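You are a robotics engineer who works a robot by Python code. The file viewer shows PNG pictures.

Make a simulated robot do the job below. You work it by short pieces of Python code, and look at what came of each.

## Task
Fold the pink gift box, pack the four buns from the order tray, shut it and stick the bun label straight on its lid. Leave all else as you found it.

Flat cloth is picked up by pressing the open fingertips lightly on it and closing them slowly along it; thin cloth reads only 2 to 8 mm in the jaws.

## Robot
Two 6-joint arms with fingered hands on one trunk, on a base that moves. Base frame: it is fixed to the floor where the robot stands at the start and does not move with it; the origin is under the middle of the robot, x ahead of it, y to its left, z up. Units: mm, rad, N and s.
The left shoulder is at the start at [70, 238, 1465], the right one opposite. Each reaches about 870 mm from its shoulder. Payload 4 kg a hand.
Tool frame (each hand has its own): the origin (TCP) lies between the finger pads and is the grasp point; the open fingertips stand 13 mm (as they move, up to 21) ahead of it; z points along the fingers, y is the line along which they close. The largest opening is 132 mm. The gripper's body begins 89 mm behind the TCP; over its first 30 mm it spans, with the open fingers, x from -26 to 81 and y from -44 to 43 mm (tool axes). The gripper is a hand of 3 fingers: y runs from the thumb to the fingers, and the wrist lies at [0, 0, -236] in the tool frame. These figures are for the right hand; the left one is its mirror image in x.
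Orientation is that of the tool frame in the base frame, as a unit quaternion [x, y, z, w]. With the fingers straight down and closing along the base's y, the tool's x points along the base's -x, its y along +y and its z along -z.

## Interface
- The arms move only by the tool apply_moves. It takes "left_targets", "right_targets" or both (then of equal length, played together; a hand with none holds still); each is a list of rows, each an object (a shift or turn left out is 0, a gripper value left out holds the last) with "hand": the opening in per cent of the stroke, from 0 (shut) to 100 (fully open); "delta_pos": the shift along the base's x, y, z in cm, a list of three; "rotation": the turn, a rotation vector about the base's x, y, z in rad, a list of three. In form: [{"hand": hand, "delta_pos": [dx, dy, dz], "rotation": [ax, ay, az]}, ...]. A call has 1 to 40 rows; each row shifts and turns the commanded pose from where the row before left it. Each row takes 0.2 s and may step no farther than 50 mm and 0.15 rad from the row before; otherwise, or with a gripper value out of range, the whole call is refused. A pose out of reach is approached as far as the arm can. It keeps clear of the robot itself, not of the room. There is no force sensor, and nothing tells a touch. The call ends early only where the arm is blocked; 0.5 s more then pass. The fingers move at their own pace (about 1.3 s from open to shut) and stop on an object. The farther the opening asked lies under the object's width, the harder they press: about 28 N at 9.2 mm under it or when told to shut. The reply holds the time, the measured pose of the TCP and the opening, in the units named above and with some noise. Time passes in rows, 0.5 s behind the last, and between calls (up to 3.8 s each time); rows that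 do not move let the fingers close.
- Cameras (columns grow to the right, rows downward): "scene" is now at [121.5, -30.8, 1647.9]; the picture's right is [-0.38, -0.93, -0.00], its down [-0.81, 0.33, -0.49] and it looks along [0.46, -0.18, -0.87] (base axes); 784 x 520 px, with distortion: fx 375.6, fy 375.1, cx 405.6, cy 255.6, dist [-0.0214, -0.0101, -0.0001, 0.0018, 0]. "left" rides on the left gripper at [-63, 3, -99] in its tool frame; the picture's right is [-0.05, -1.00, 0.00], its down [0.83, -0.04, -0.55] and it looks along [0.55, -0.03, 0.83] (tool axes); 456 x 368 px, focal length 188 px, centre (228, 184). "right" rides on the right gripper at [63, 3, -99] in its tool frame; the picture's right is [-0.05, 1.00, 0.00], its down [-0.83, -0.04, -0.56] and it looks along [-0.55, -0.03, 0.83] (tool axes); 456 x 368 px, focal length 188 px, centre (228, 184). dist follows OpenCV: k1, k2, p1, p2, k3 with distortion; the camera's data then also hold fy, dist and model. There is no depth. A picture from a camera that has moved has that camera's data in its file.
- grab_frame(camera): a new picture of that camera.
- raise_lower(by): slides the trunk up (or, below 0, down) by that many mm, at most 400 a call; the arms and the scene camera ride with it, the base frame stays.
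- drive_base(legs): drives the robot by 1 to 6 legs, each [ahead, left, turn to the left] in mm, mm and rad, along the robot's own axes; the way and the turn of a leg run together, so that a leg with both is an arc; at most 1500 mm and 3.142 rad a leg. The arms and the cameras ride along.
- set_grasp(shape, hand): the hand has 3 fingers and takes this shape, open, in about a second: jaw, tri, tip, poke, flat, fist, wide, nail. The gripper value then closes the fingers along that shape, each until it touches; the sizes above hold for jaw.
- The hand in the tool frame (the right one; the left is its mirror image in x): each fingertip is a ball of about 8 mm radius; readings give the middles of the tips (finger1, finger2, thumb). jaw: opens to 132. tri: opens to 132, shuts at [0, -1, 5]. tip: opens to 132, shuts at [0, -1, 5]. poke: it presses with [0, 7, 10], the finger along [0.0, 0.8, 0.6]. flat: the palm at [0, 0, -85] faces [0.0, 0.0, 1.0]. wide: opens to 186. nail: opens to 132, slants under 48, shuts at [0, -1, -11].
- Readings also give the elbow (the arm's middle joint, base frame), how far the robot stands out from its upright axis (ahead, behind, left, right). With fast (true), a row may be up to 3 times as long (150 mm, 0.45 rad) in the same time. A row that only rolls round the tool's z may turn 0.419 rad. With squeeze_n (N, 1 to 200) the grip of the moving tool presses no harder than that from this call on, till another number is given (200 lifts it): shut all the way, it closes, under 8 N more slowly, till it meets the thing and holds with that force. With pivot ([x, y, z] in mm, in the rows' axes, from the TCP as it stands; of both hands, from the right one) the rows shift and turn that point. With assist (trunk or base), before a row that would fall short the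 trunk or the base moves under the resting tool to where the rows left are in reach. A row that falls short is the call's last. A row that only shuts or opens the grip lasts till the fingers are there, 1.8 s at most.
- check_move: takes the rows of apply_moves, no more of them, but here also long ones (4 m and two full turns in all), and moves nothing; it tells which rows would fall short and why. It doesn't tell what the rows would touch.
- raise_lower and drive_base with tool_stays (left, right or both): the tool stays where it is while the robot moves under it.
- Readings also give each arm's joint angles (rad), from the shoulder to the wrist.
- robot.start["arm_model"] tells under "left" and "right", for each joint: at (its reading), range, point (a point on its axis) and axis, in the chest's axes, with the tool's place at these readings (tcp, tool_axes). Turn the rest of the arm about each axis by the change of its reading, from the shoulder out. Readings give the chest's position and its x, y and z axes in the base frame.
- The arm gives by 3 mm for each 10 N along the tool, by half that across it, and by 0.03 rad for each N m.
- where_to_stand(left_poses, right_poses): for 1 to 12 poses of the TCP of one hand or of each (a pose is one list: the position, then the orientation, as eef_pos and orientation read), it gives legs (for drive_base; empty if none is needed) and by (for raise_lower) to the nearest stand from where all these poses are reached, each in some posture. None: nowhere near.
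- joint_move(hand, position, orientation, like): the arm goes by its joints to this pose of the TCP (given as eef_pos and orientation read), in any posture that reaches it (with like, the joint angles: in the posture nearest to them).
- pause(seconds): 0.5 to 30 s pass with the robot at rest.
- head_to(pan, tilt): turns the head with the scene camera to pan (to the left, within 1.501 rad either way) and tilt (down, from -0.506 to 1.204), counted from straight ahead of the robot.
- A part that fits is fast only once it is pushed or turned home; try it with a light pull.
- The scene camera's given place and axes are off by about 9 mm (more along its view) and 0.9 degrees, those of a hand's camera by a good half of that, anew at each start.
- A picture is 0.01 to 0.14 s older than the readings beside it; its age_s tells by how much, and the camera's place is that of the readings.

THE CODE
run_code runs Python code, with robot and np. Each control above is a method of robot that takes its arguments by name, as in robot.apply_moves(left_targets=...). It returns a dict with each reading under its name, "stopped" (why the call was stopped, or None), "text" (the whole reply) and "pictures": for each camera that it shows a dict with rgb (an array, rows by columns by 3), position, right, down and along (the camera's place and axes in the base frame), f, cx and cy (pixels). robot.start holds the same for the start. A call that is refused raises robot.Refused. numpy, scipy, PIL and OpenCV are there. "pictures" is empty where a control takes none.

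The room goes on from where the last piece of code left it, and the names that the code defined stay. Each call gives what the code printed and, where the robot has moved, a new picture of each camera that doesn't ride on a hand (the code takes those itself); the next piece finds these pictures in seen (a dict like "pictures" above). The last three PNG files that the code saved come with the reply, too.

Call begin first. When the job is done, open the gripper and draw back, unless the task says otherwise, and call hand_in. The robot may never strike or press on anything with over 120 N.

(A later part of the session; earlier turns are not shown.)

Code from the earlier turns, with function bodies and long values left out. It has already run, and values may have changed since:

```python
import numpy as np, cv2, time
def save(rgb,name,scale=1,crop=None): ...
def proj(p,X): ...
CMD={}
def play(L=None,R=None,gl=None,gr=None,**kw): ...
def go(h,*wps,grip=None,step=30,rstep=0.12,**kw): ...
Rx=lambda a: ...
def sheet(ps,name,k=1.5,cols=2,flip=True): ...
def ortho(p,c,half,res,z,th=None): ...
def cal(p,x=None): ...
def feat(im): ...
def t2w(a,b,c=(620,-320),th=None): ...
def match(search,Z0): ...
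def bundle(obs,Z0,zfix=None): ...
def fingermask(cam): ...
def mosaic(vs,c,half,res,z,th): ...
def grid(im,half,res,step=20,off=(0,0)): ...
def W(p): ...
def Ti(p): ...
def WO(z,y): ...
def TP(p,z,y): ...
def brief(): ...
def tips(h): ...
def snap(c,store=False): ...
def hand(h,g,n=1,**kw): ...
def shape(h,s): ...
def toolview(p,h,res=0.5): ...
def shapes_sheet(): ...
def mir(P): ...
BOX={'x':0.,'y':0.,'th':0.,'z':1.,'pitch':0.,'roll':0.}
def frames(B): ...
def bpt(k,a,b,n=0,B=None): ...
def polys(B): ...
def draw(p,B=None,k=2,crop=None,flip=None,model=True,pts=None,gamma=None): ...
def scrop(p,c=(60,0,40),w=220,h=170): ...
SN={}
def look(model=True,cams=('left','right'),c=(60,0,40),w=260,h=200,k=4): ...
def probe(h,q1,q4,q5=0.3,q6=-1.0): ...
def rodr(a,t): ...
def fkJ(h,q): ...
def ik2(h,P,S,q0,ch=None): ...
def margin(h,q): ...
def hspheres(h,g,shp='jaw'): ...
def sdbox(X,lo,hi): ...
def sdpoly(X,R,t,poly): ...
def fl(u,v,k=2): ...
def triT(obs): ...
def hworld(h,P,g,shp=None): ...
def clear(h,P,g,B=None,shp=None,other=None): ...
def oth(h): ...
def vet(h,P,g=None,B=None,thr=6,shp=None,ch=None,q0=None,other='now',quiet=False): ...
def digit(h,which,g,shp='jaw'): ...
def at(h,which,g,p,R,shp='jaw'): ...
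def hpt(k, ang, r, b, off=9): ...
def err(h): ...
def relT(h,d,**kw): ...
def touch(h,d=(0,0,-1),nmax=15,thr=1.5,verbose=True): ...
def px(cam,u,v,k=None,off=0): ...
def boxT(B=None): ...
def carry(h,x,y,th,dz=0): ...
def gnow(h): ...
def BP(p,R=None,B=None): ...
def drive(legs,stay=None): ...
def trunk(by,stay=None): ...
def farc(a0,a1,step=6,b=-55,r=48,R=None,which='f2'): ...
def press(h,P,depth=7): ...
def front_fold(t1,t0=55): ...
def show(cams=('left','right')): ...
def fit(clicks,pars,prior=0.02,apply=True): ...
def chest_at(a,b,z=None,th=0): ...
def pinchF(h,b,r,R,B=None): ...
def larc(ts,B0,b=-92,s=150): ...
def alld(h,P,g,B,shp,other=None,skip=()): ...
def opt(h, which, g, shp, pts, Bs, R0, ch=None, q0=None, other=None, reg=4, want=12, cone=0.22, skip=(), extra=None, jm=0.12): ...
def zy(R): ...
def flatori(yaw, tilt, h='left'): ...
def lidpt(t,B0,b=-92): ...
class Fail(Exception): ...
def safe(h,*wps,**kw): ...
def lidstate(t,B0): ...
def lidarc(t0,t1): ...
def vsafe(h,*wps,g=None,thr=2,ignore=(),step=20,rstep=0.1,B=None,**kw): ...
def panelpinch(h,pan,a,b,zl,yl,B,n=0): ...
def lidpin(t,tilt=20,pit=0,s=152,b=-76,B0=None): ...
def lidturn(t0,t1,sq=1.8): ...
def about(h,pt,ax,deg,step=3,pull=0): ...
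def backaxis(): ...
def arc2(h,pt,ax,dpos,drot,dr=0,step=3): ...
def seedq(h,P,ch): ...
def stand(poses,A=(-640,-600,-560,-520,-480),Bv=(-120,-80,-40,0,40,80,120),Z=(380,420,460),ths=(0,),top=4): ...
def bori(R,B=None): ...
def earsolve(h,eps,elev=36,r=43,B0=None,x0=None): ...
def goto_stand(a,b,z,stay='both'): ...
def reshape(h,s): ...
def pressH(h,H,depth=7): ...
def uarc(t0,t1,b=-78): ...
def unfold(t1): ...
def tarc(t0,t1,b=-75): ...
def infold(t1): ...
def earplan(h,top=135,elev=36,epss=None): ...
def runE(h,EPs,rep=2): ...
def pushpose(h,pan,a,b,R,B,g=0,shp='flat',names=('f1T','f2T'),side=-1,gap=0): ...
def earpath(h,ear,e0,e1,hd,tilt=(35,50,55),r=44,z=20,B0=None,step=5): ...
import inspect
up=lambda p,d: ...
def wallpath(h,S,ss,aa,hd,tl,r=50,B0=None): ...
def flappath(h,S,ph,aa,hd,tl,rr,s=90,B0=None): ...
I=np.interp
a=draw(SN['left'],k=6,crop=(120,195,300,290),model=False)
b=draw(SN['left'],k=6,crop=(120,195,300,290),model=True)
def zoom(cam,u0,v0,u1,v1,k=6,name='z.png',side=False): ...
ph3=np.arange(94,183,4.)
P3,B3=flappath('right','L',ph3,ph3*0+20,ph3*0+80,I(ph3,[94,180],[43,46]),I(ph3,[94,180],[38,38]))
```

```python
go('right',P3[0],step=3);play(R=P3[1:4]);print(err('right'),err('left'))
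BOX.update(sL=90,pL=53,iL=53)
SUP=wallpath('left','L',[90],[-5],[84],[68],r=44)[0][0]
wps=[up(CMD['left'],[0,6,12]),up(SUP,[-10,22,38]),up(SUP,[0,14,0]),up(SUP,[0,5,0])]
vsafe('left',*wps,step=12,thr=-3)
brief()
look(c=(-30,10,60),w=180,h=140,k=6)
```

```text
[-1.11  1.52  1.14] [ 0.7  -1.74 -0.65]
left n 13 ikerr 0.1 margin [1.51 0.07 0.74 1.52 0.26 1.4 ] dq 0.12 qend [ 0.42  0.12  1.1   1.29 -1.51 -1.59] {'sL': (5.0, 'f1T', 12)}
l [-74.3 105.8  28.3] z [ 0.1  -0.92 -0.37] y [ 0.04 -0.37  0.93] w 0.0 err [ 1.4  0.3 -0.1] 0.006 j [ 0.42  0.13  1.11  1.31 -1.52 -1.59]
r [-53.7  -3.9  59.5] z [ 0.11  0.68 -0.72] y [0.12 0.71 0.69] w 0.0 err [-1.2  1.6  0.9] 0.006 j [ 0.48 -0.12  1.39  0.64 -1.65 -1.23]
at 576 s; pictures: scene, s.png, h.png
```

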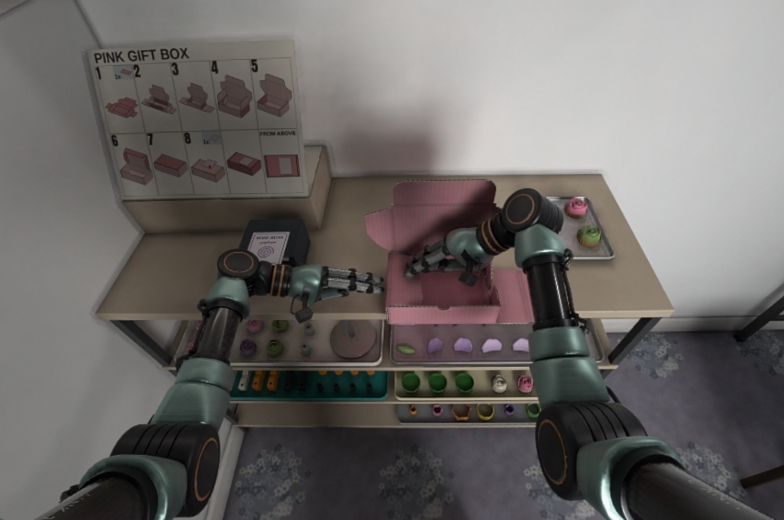

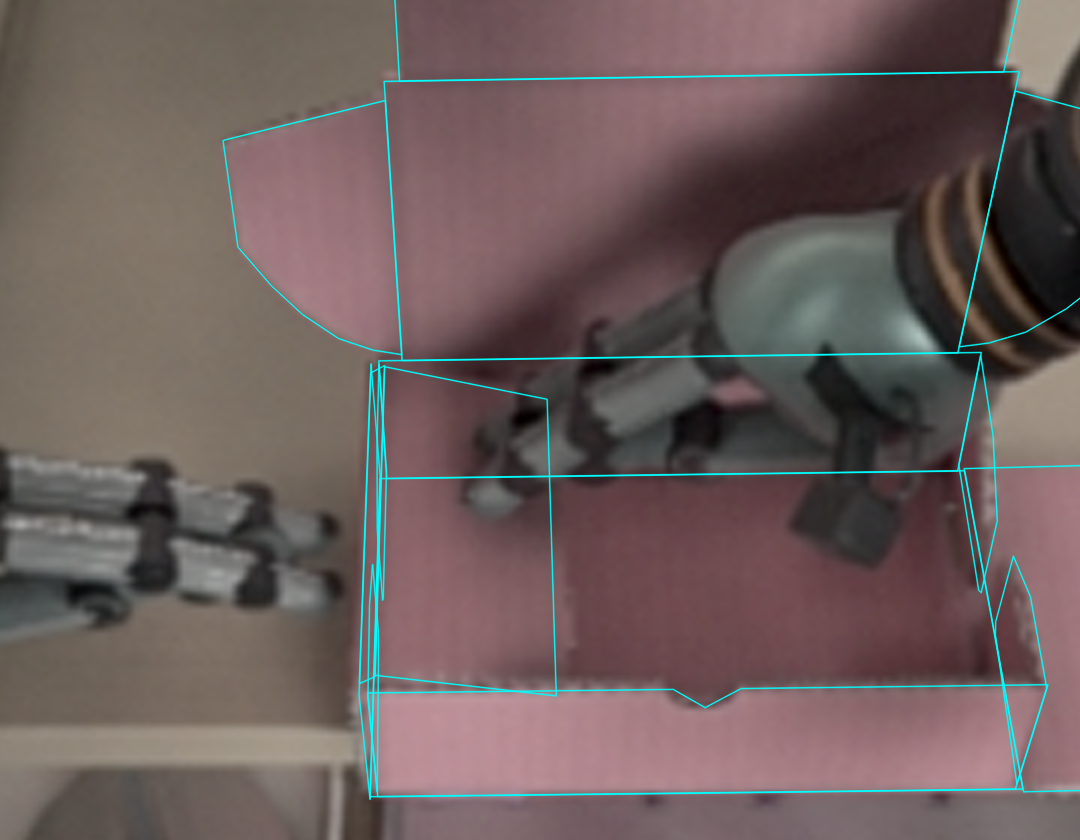

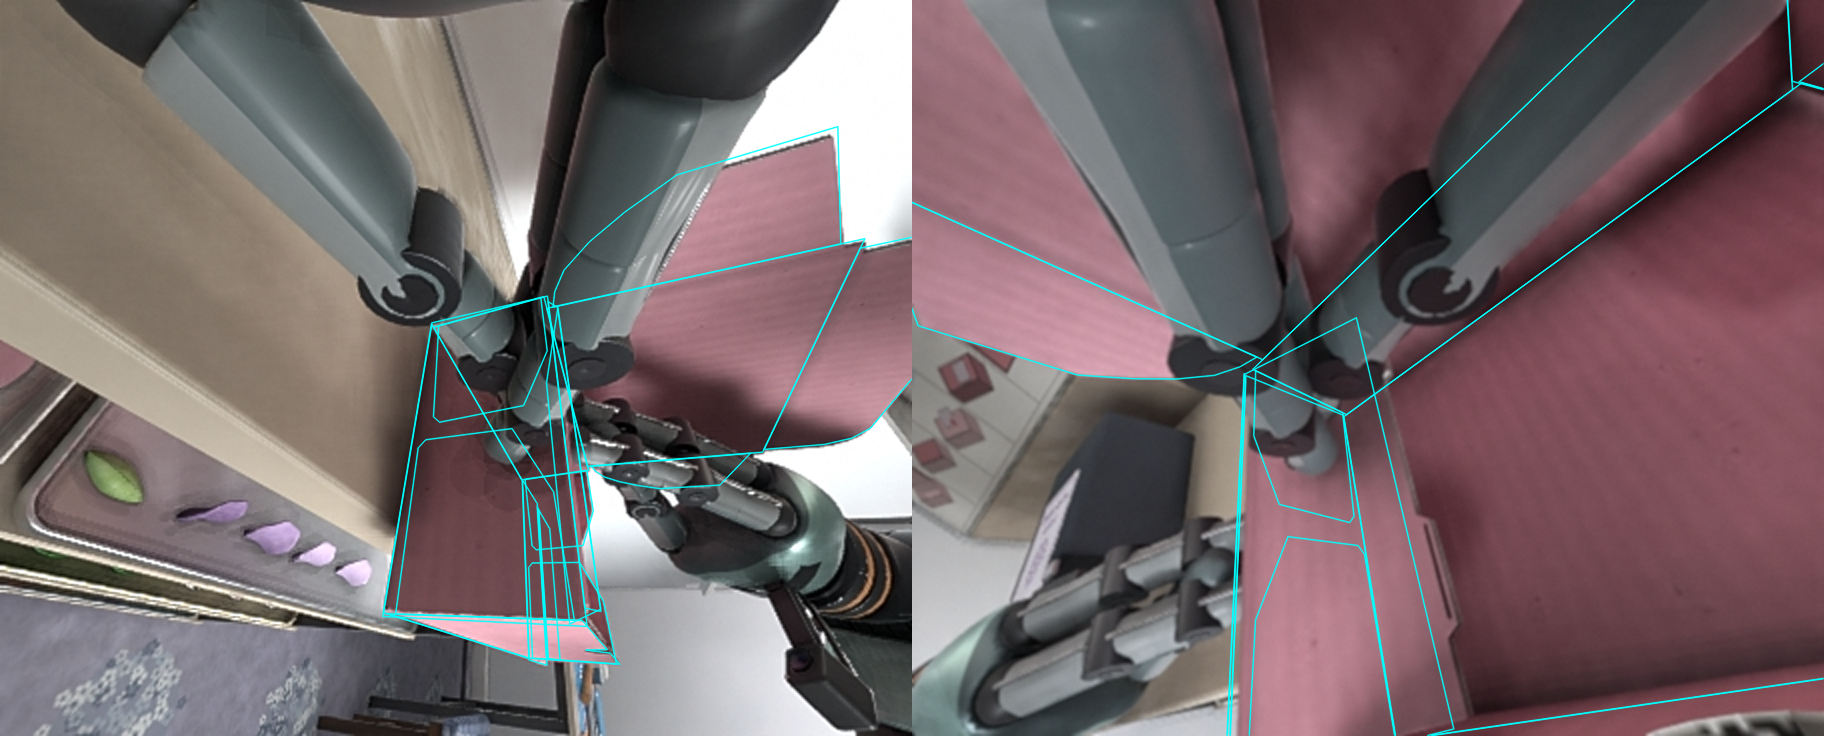

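```python
go('left',up(SUP,[0,0.3,0]),step=2)
play(R=P3[4:15]);print(err('right'),err('left'),ph3[14])
BOX.update(pL=75,iL=75)
look(c=(-30,10,60),w=180,h=140,k=6)
```

```text
[-0.92 -0.4   0.34] [ 2.25 -0.3   1.04] 150.0
at 580 s; pictures: scene, s.png, h.png
```

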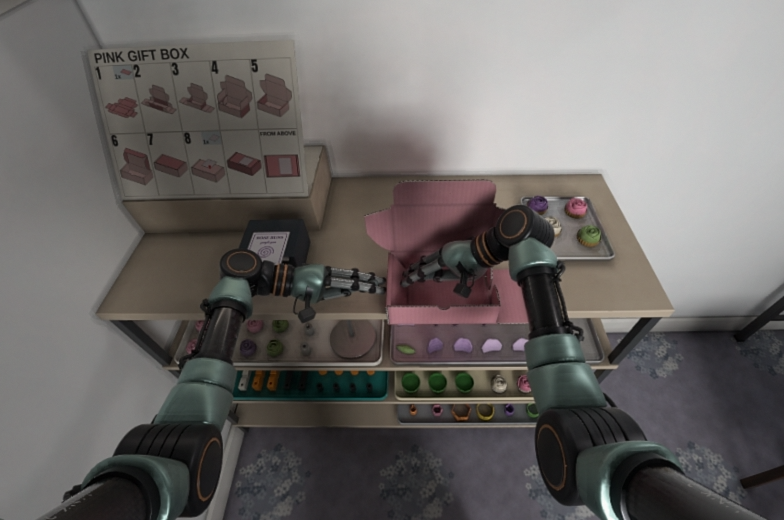

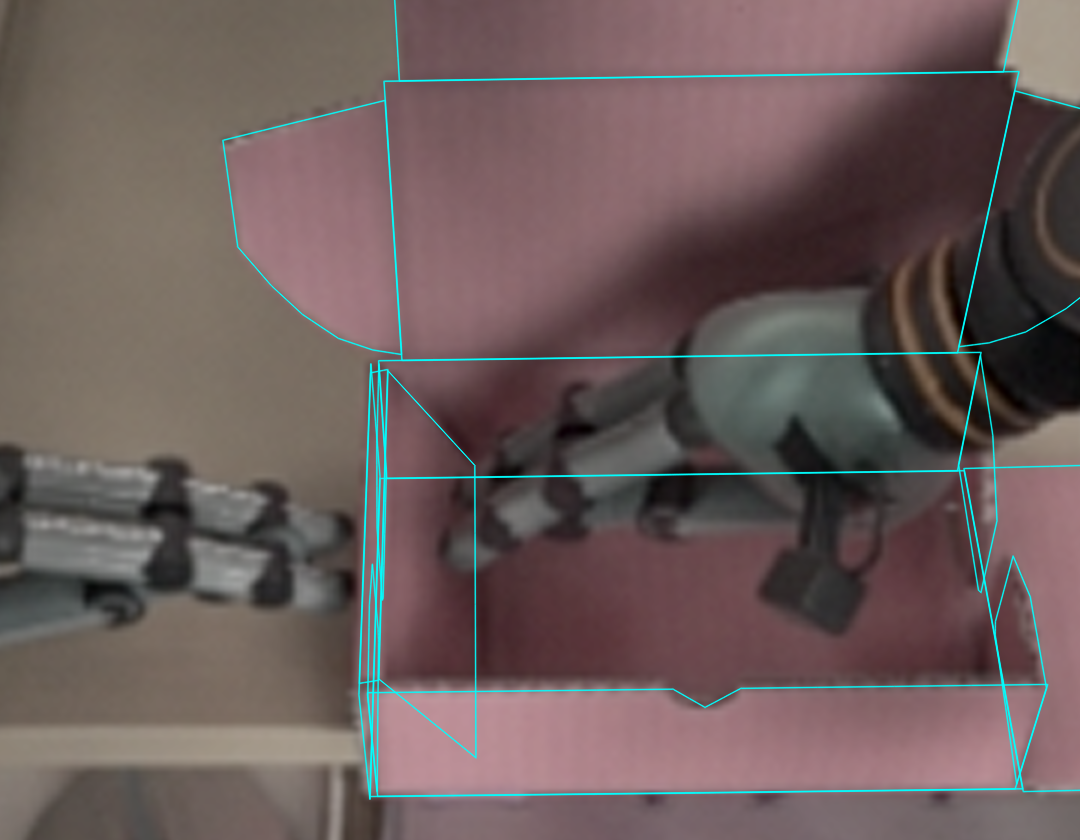

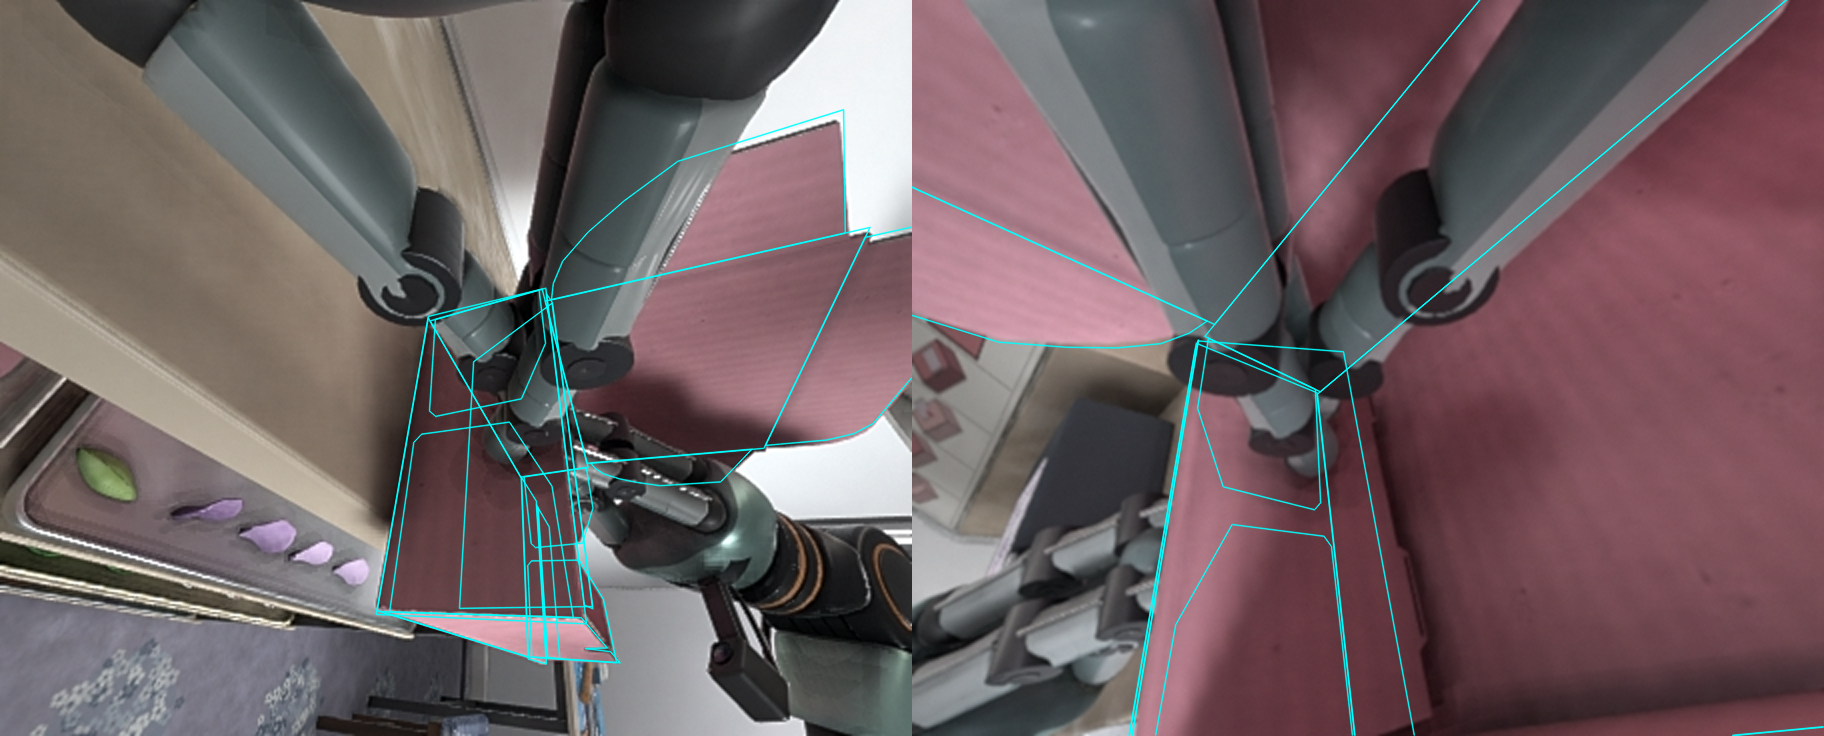

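```python
for i in range(15,len(P3)):
    play(R=[P3[i]]);print(ph3[i],err('right').round(1),err('left').round(1),tips('right')[0].round(1),tips('left')[0].round(1))
    if abs(err('right')[1])>6: break
BOX.update(pL=90,iL=90)
look(c=(-30,10,60),w=180,h=140,k=6)
```

```text
154.0 [-1.4 -0.4  2.2] [ 2.3 -0.3  1. ] [-61.   35.   34.2] [-82.6  75.7  45.1]
158.0 [-0.9  0.1  1.3] [1.9 0.3 1.2] [-60.5  36.9  31.3] [-82.9  76.3  45.3]
162.0 [-1.  -0.9  2.9] [1.3 1.8 0.6] [-60.5  38.   31.4] [-83.6  77.9  44.7]
166.0 [-1.4 -1.2  3.1] [-0.4  1.7  1.2] [-61.4  39.3  28.9] [-85.7  78.2  43.8]
170.0 [-0.7 -3.7  1.9] [1.1 2.2 1.5] [-60.7  39.2  26.2] [-83.6  79.3  42.6]
174.0 [-1.1 -3.5  3.1] [0.9 2.4 1.8] [-61.4  40.2  24.4] [-83.8  79.5  42.9]
178.0 [-0.5 -5.1  5.2] [0.1 2.7 1.3] [-61.1  38.7  23.9] [-85.6  80.4  41.6]
182.0 [-0.1 -4.8  6.3] [0.5 2.9 0.7] [-61.6  39.2  21. ] [-85.   80.2  41.2]
at 586 s; pictures: scene, s.png, h.png
```

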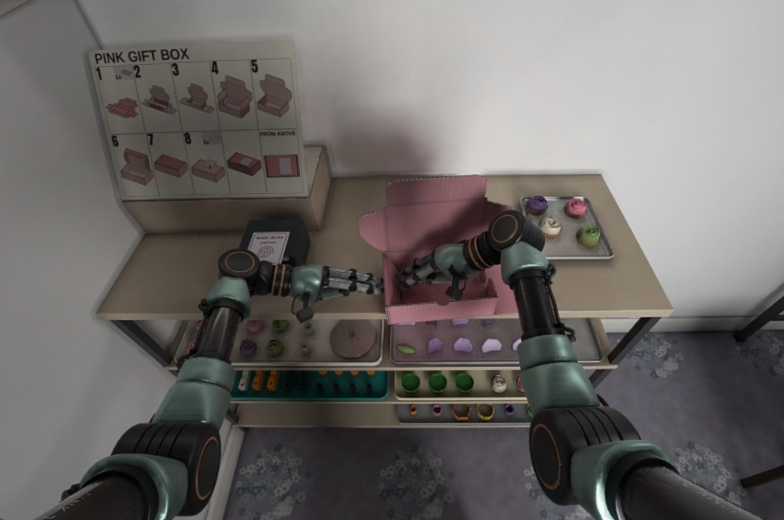

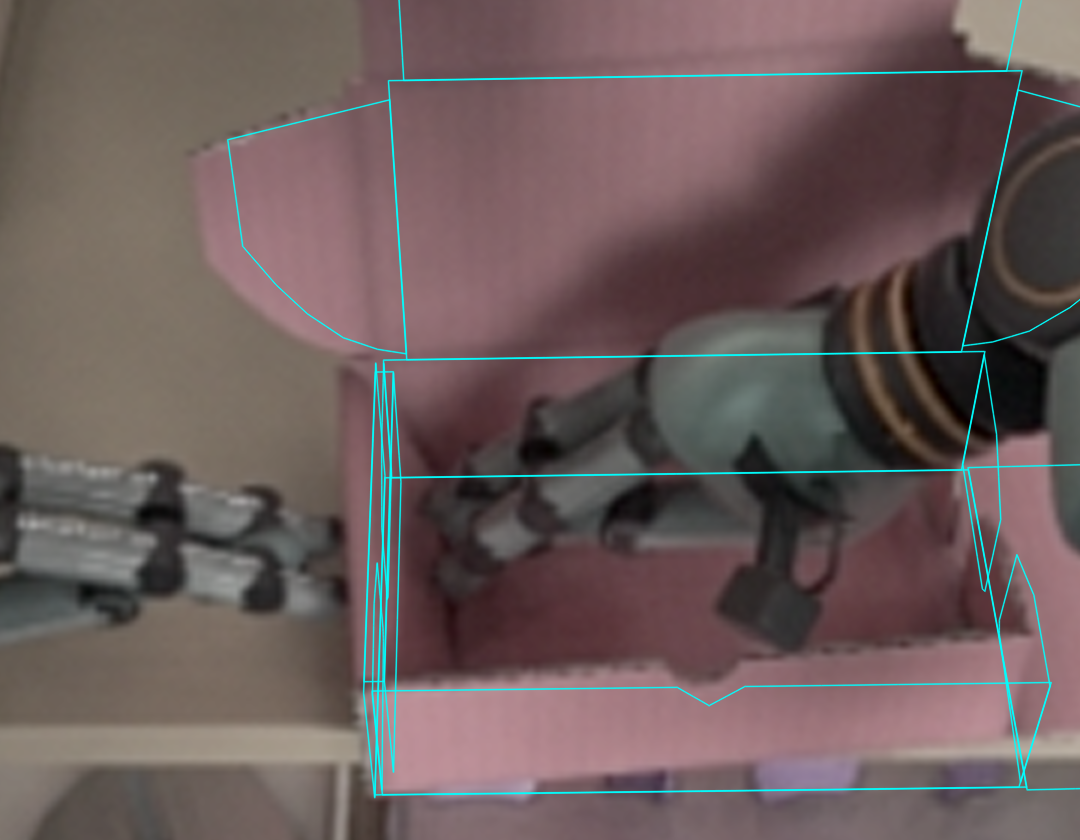

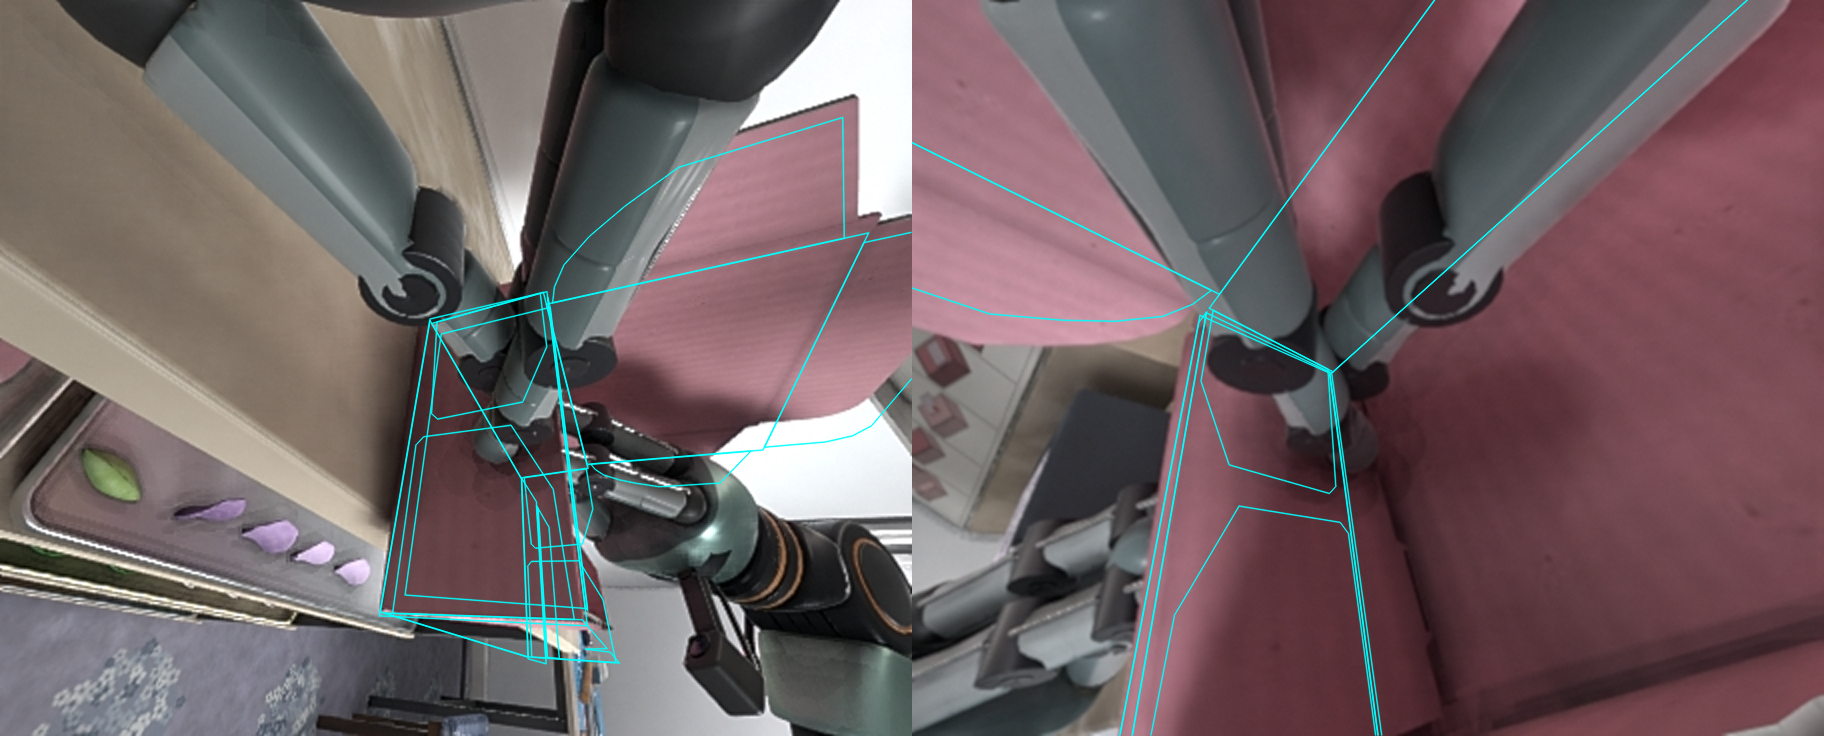

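```python
SNJ=dict(SN)
play(R=P3[15:22][::-1]);hand('right',None,2);print(err('right'),err('left'),tips('right'),tips('left'))
BOX.update(pL=77,iL=77)
look(c=(-30,10,60),w=180,h=140,k=6)
zoom('right',1100,330,1560,735,k=4,side=True)
```

```text
[-0.76  1.64  0.6 ] [ 2.06 -1.52  0.24] [[-61.64  30.44  29.05]
 [-36.92  32.77  33.16]
 [-50.28  23.8   41.92]] [[-83.19  75.63  42.41]
 [-59.49  77.81  42.65]
 [-73.24  91.28  52.86]]
at 589 s; pictures: scene, s.png, h.png, z.png
```

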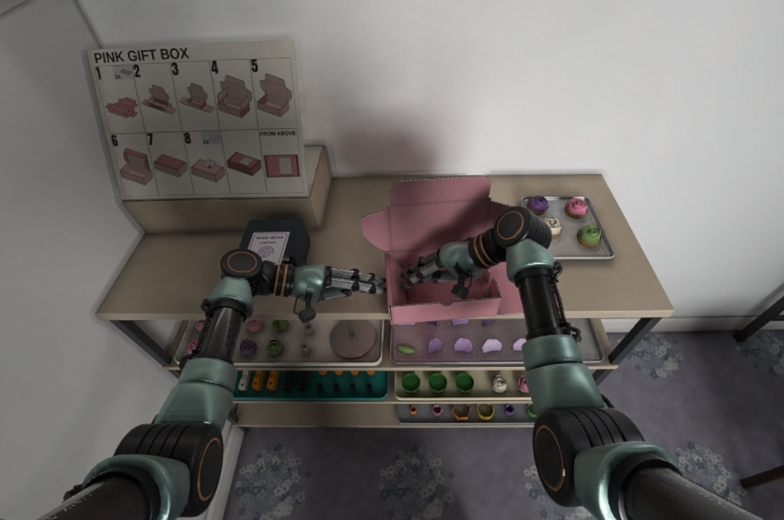

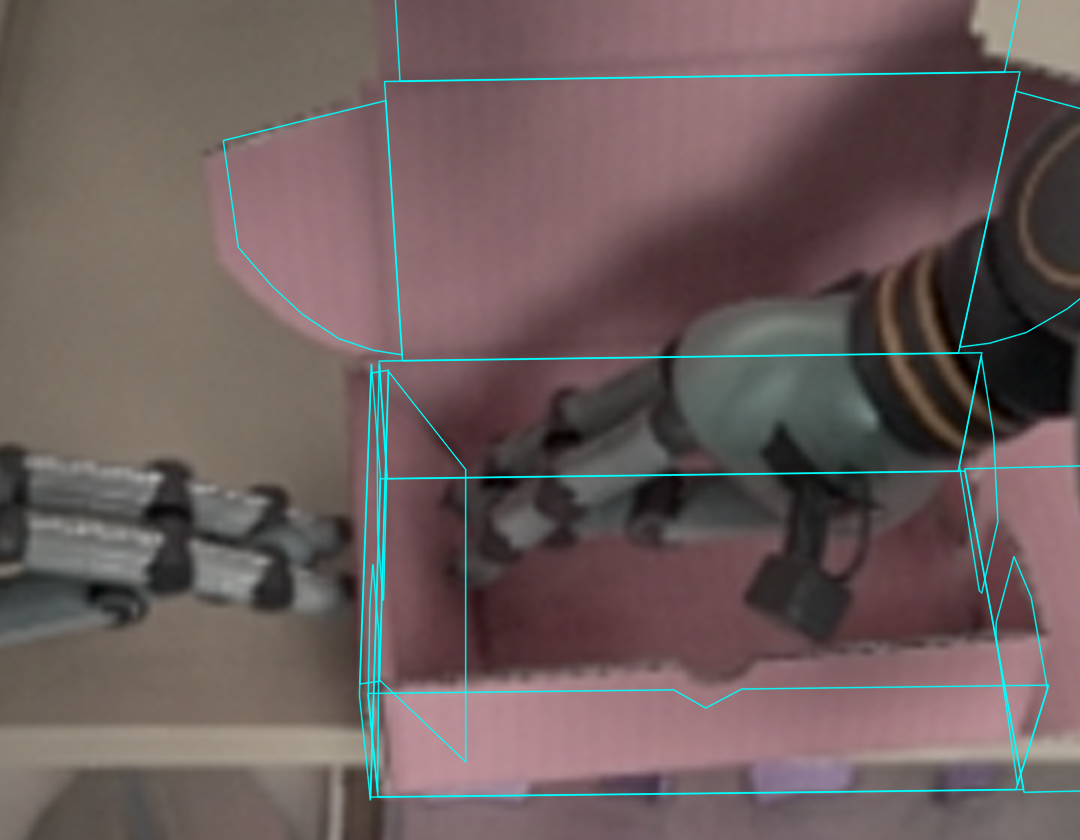

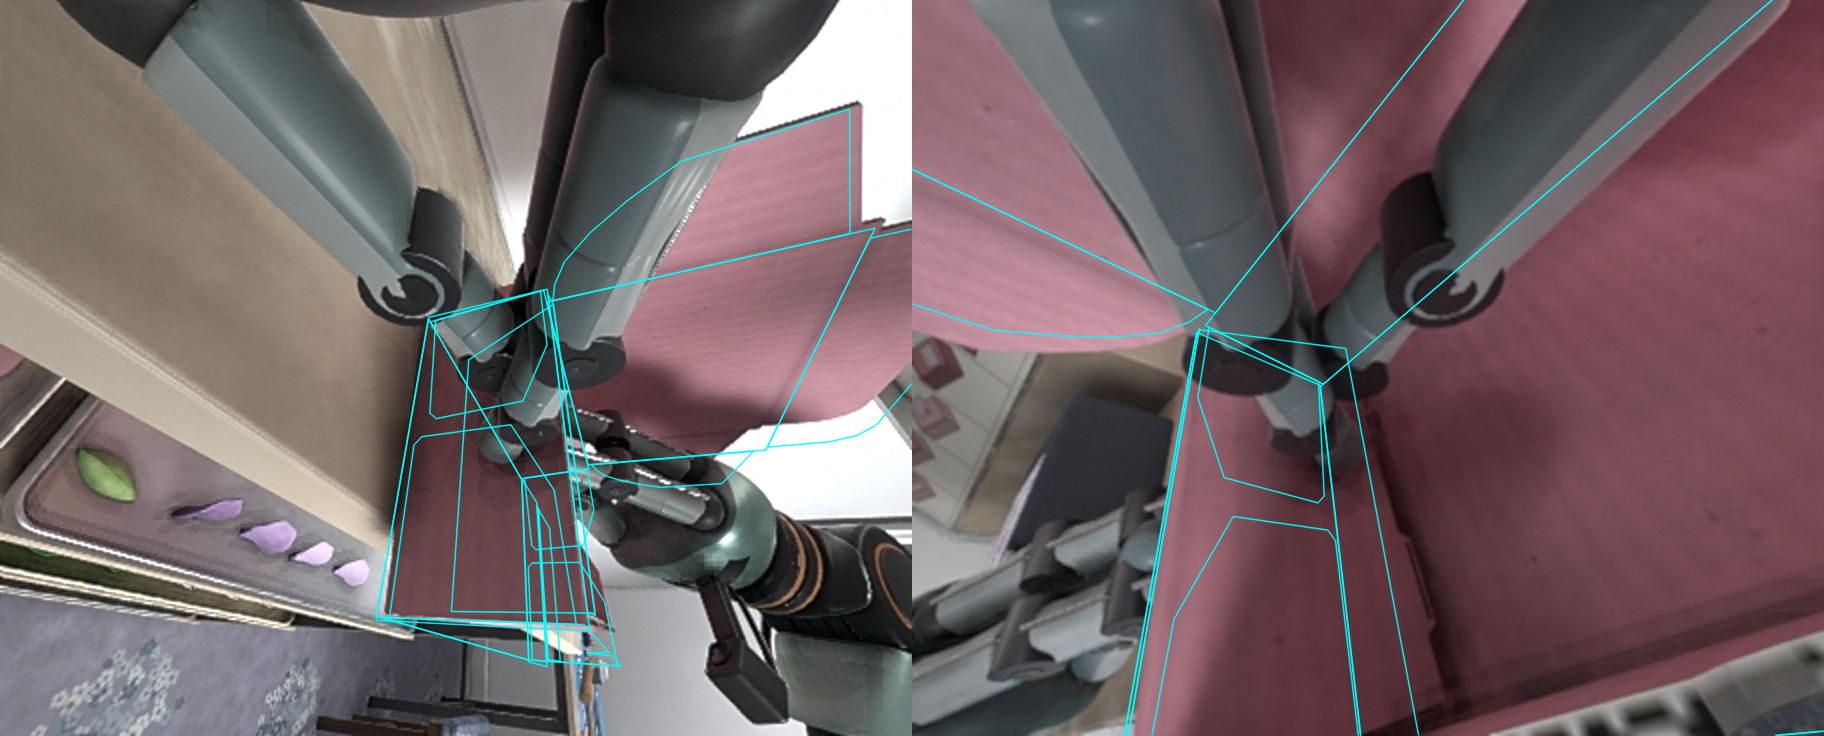

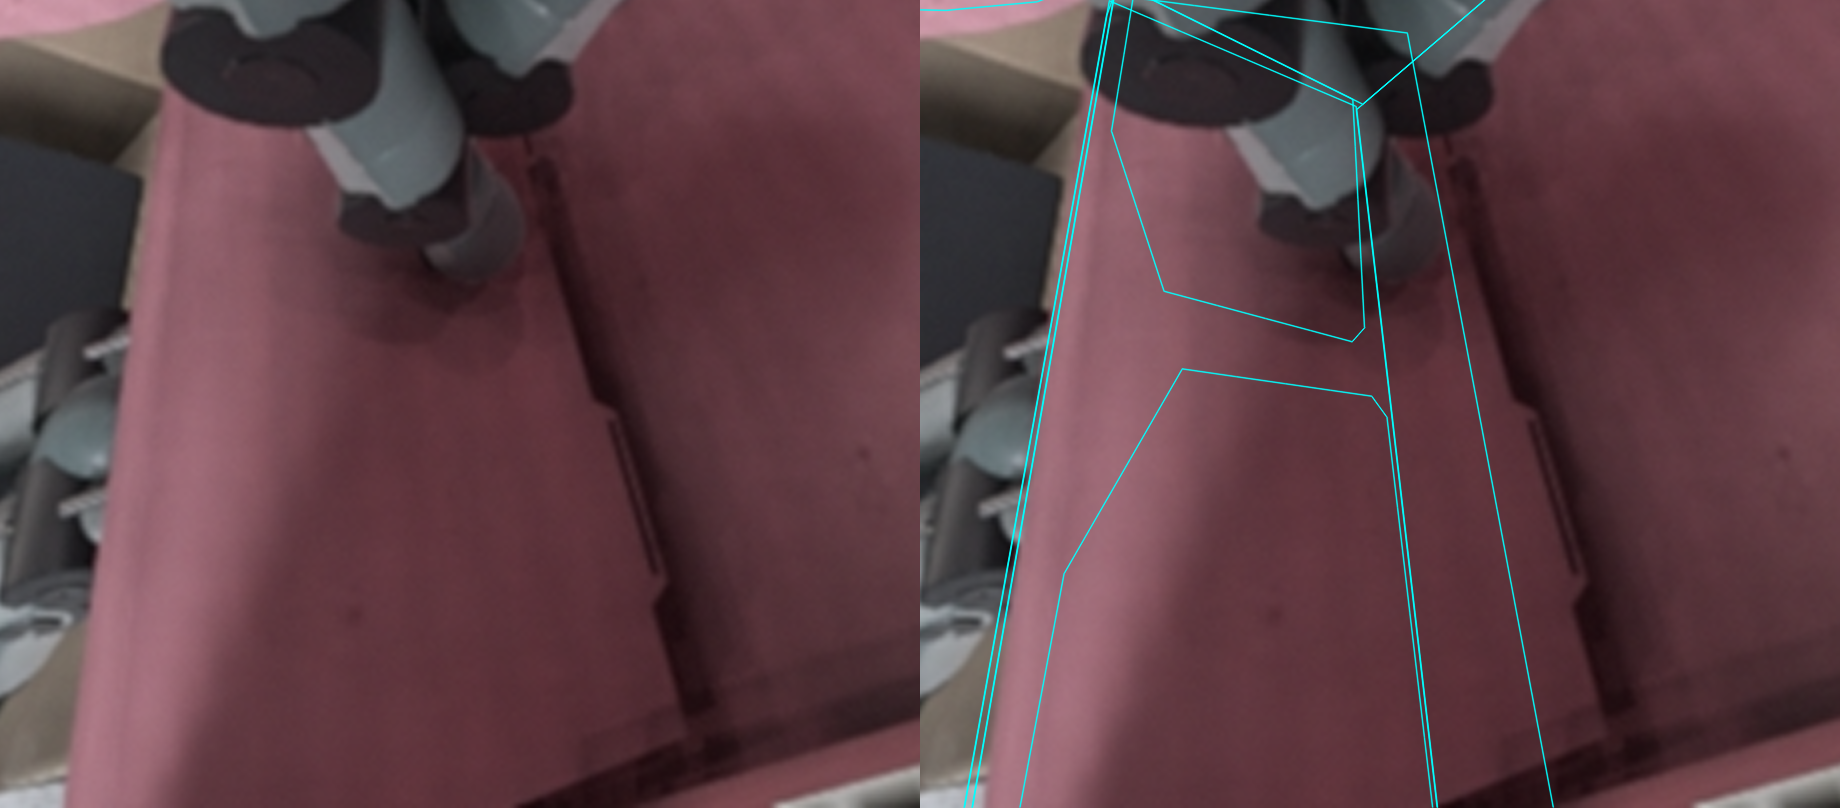

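```python
def enh(cam,u0,v0,u1,v1,k=6,S=None,lo=2,hi=98):
    S=S or SN;a=px(cam,u0,v0);b=px(cam,u1,v1);cr=tuple(max(0,int(round(x))) for x in (min(a[0],b[0]),min(a[1],b[1]),max(a[0],b[0]),max(a[1],b[1])))
    im=draw(S[cam],k=k,crop=cr,model=False).astype(float);g=im.mean(2)
    hp=g-cv2.GaussianBlur(g,(0,0),4*k);return np.repeat((128+hp*14).clip(0,255).astype(np.uint8)[...,None],3,2)
save(np.hstack([enh('right',1100,330,1500,735,k=5),enh('right',1100,330,1500,735,k=5,S=SNJ)]),'z.png')
zoom('left',440,520,680,700,k=8,name='z2.png',side=True)
fit([('scene','F',-113,0,716,678),('scene','F',-123,-100.3,1046,634),('scene','wL',224,142,203,152),('scene','lid',246.5,92.5,361,83),('scene','lid',246.5,-92.5,984,36),('scene','base',-64,102.7,388,797),('left','wL',224,142,861,102),('left','lid',246.5,92.5,884,219),('left','base',-64,102.7,392,615)],['x','y','th','roll','B'])
```

```text
{'x': -58.2, 'y': -37.4, 'th': 5.1, 'roll': -0.5, 'B': 87.1} res [1.3 1.9 0.7 1.1 1.6 0.7 2.2 1.3 3.1]
at 589 s; pictures: z.png, z2.png
```

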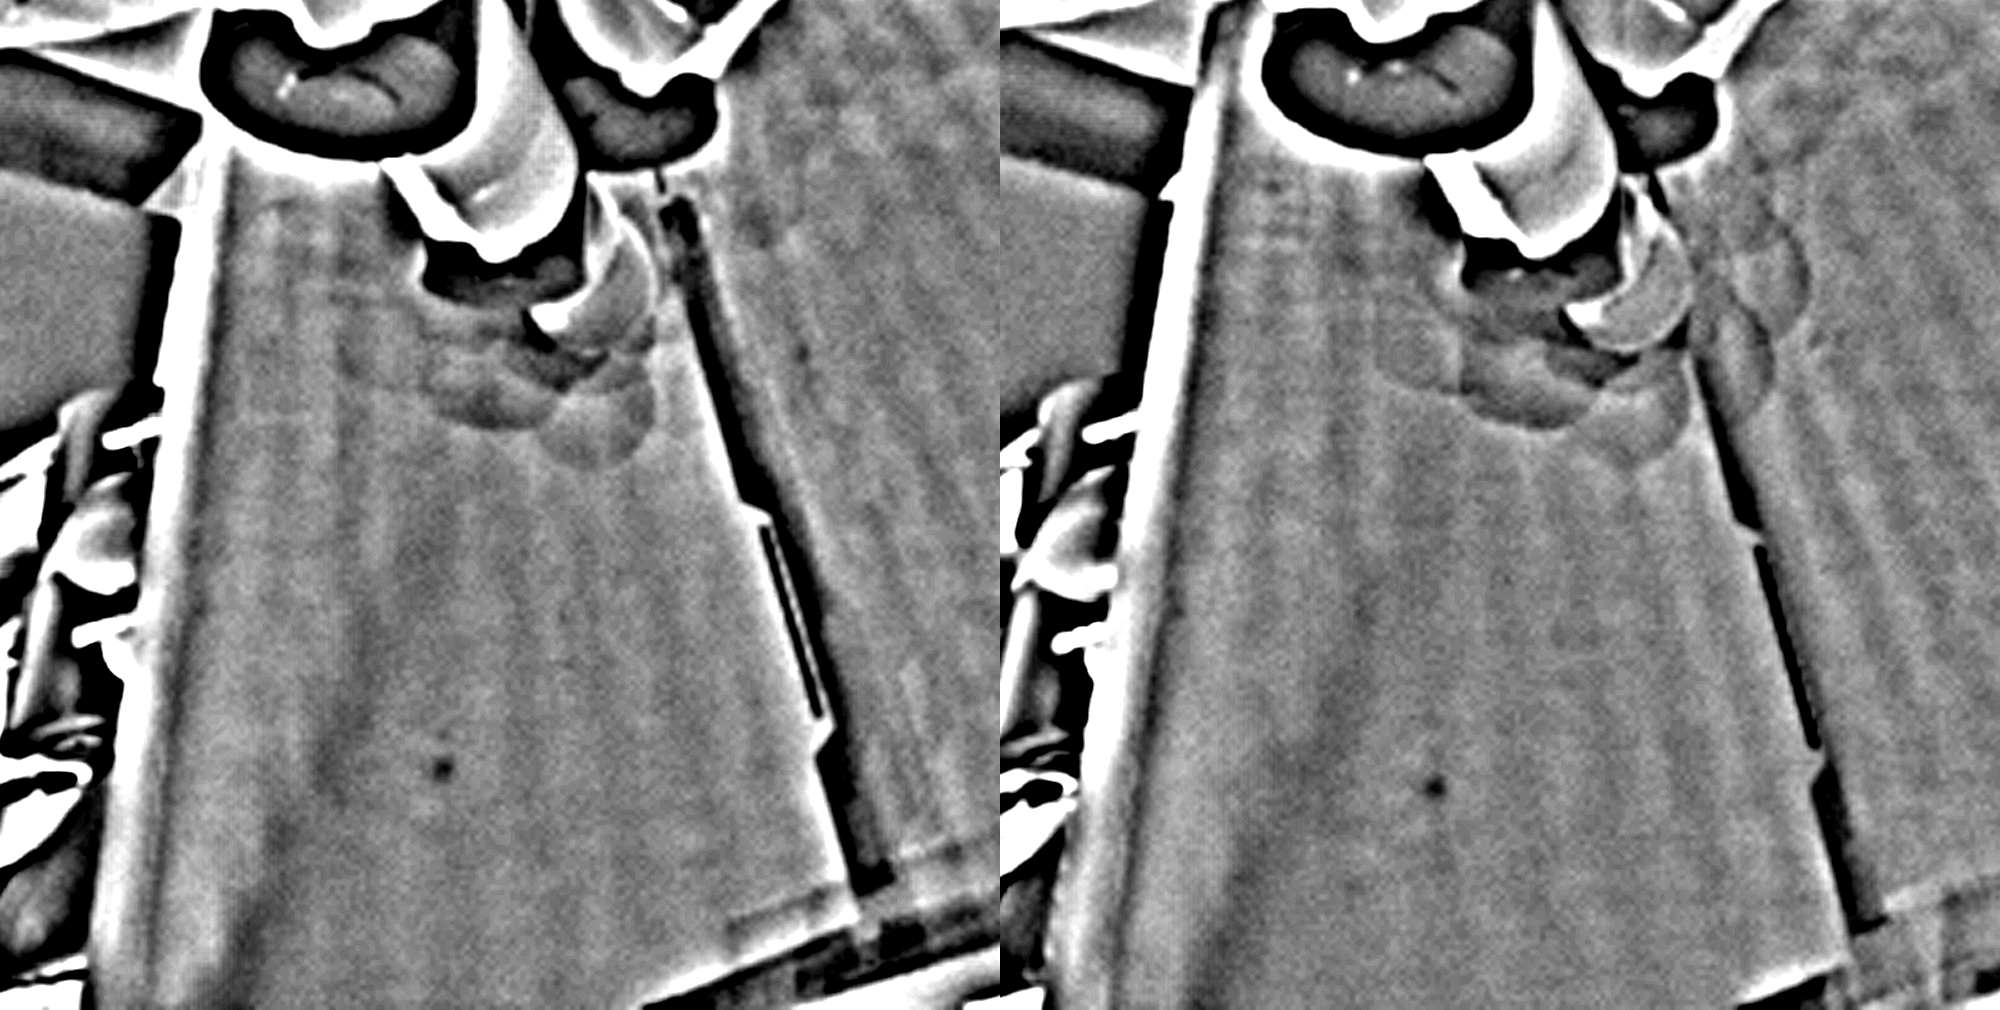

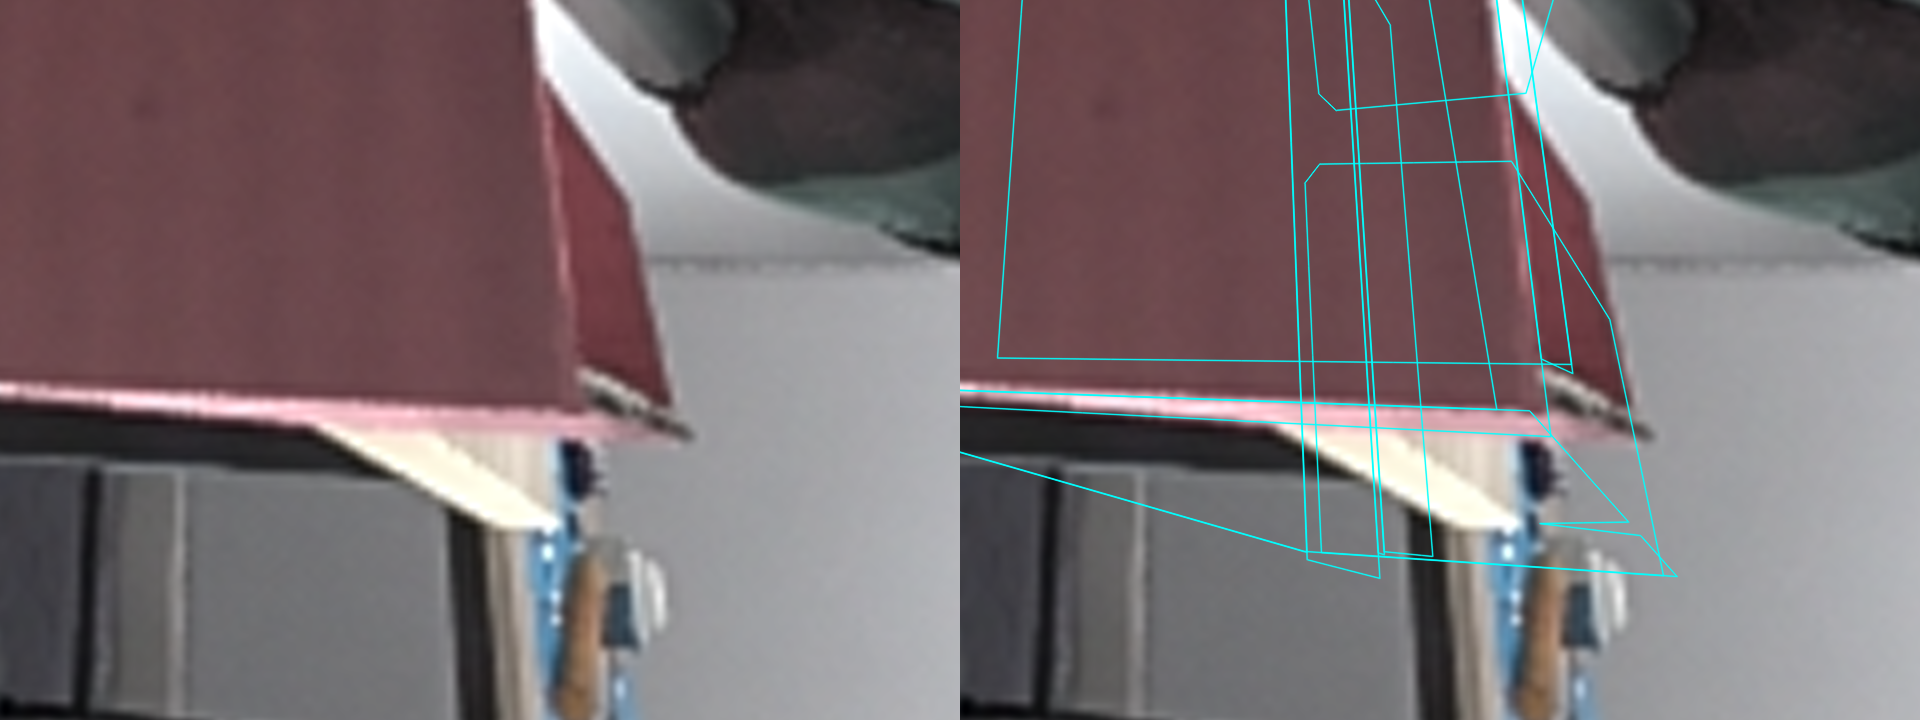

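```python
print(SN['right']['position'],Ti(SN['right']['position']),Ti(SN['left']['position']))
BOX['roll']=-0.16
for p0 in (80,100,120):
    BOX.update(sL=90,pL=p0,iL=152-p0)
    fit([('right','iL',-58.5,224.8,1443,699),('right','iL',-47,224.8,1428,634),('right','iL',-20,224.8,1398,531)],['iL'])
    print(p0,[(np.array(proj(SN['right'],W(bpt(k,a,b,n)))[0])*2+[912.5,.5]).round(0) for k,a,b,n in (('sL',-30,163,0),('pL',-30,163,-1),('pL',-30,169,-1),('iL',-30,169,-1))])
BOX.update(pL=110,iL=42)
zoom('right',1100,330,1560,735,k=4,side=True)
save(draw(SN['left'],k=2),'h.png')
```

```text
[ 398.54 -343.9   947.69] [-116.43  -37.68   97.69] [-144.38  181.73   71.18]
{'iL': 70.3} res [6.8 5.6 3.3]
80 [array([1584.,  117.]), array([1589.,  116.]), array([1582.,  126.]), array([1577.,  128.])]
{'iL': 52.6} res [6.7 6.2 1.2]
100 [array([1584.,  117.]), array([1588.,  117.]), array([1571.,  127.]), array([1567.,  128.])]
{'iL': 33.8} res [6.7 6.9 1.8]
120 [array([1584.,  117.]), array([1587.,  117.]), array([1562.,  126.]), array([1559.,  127.])]
at 589 s; pictures: z.png, h.png
```

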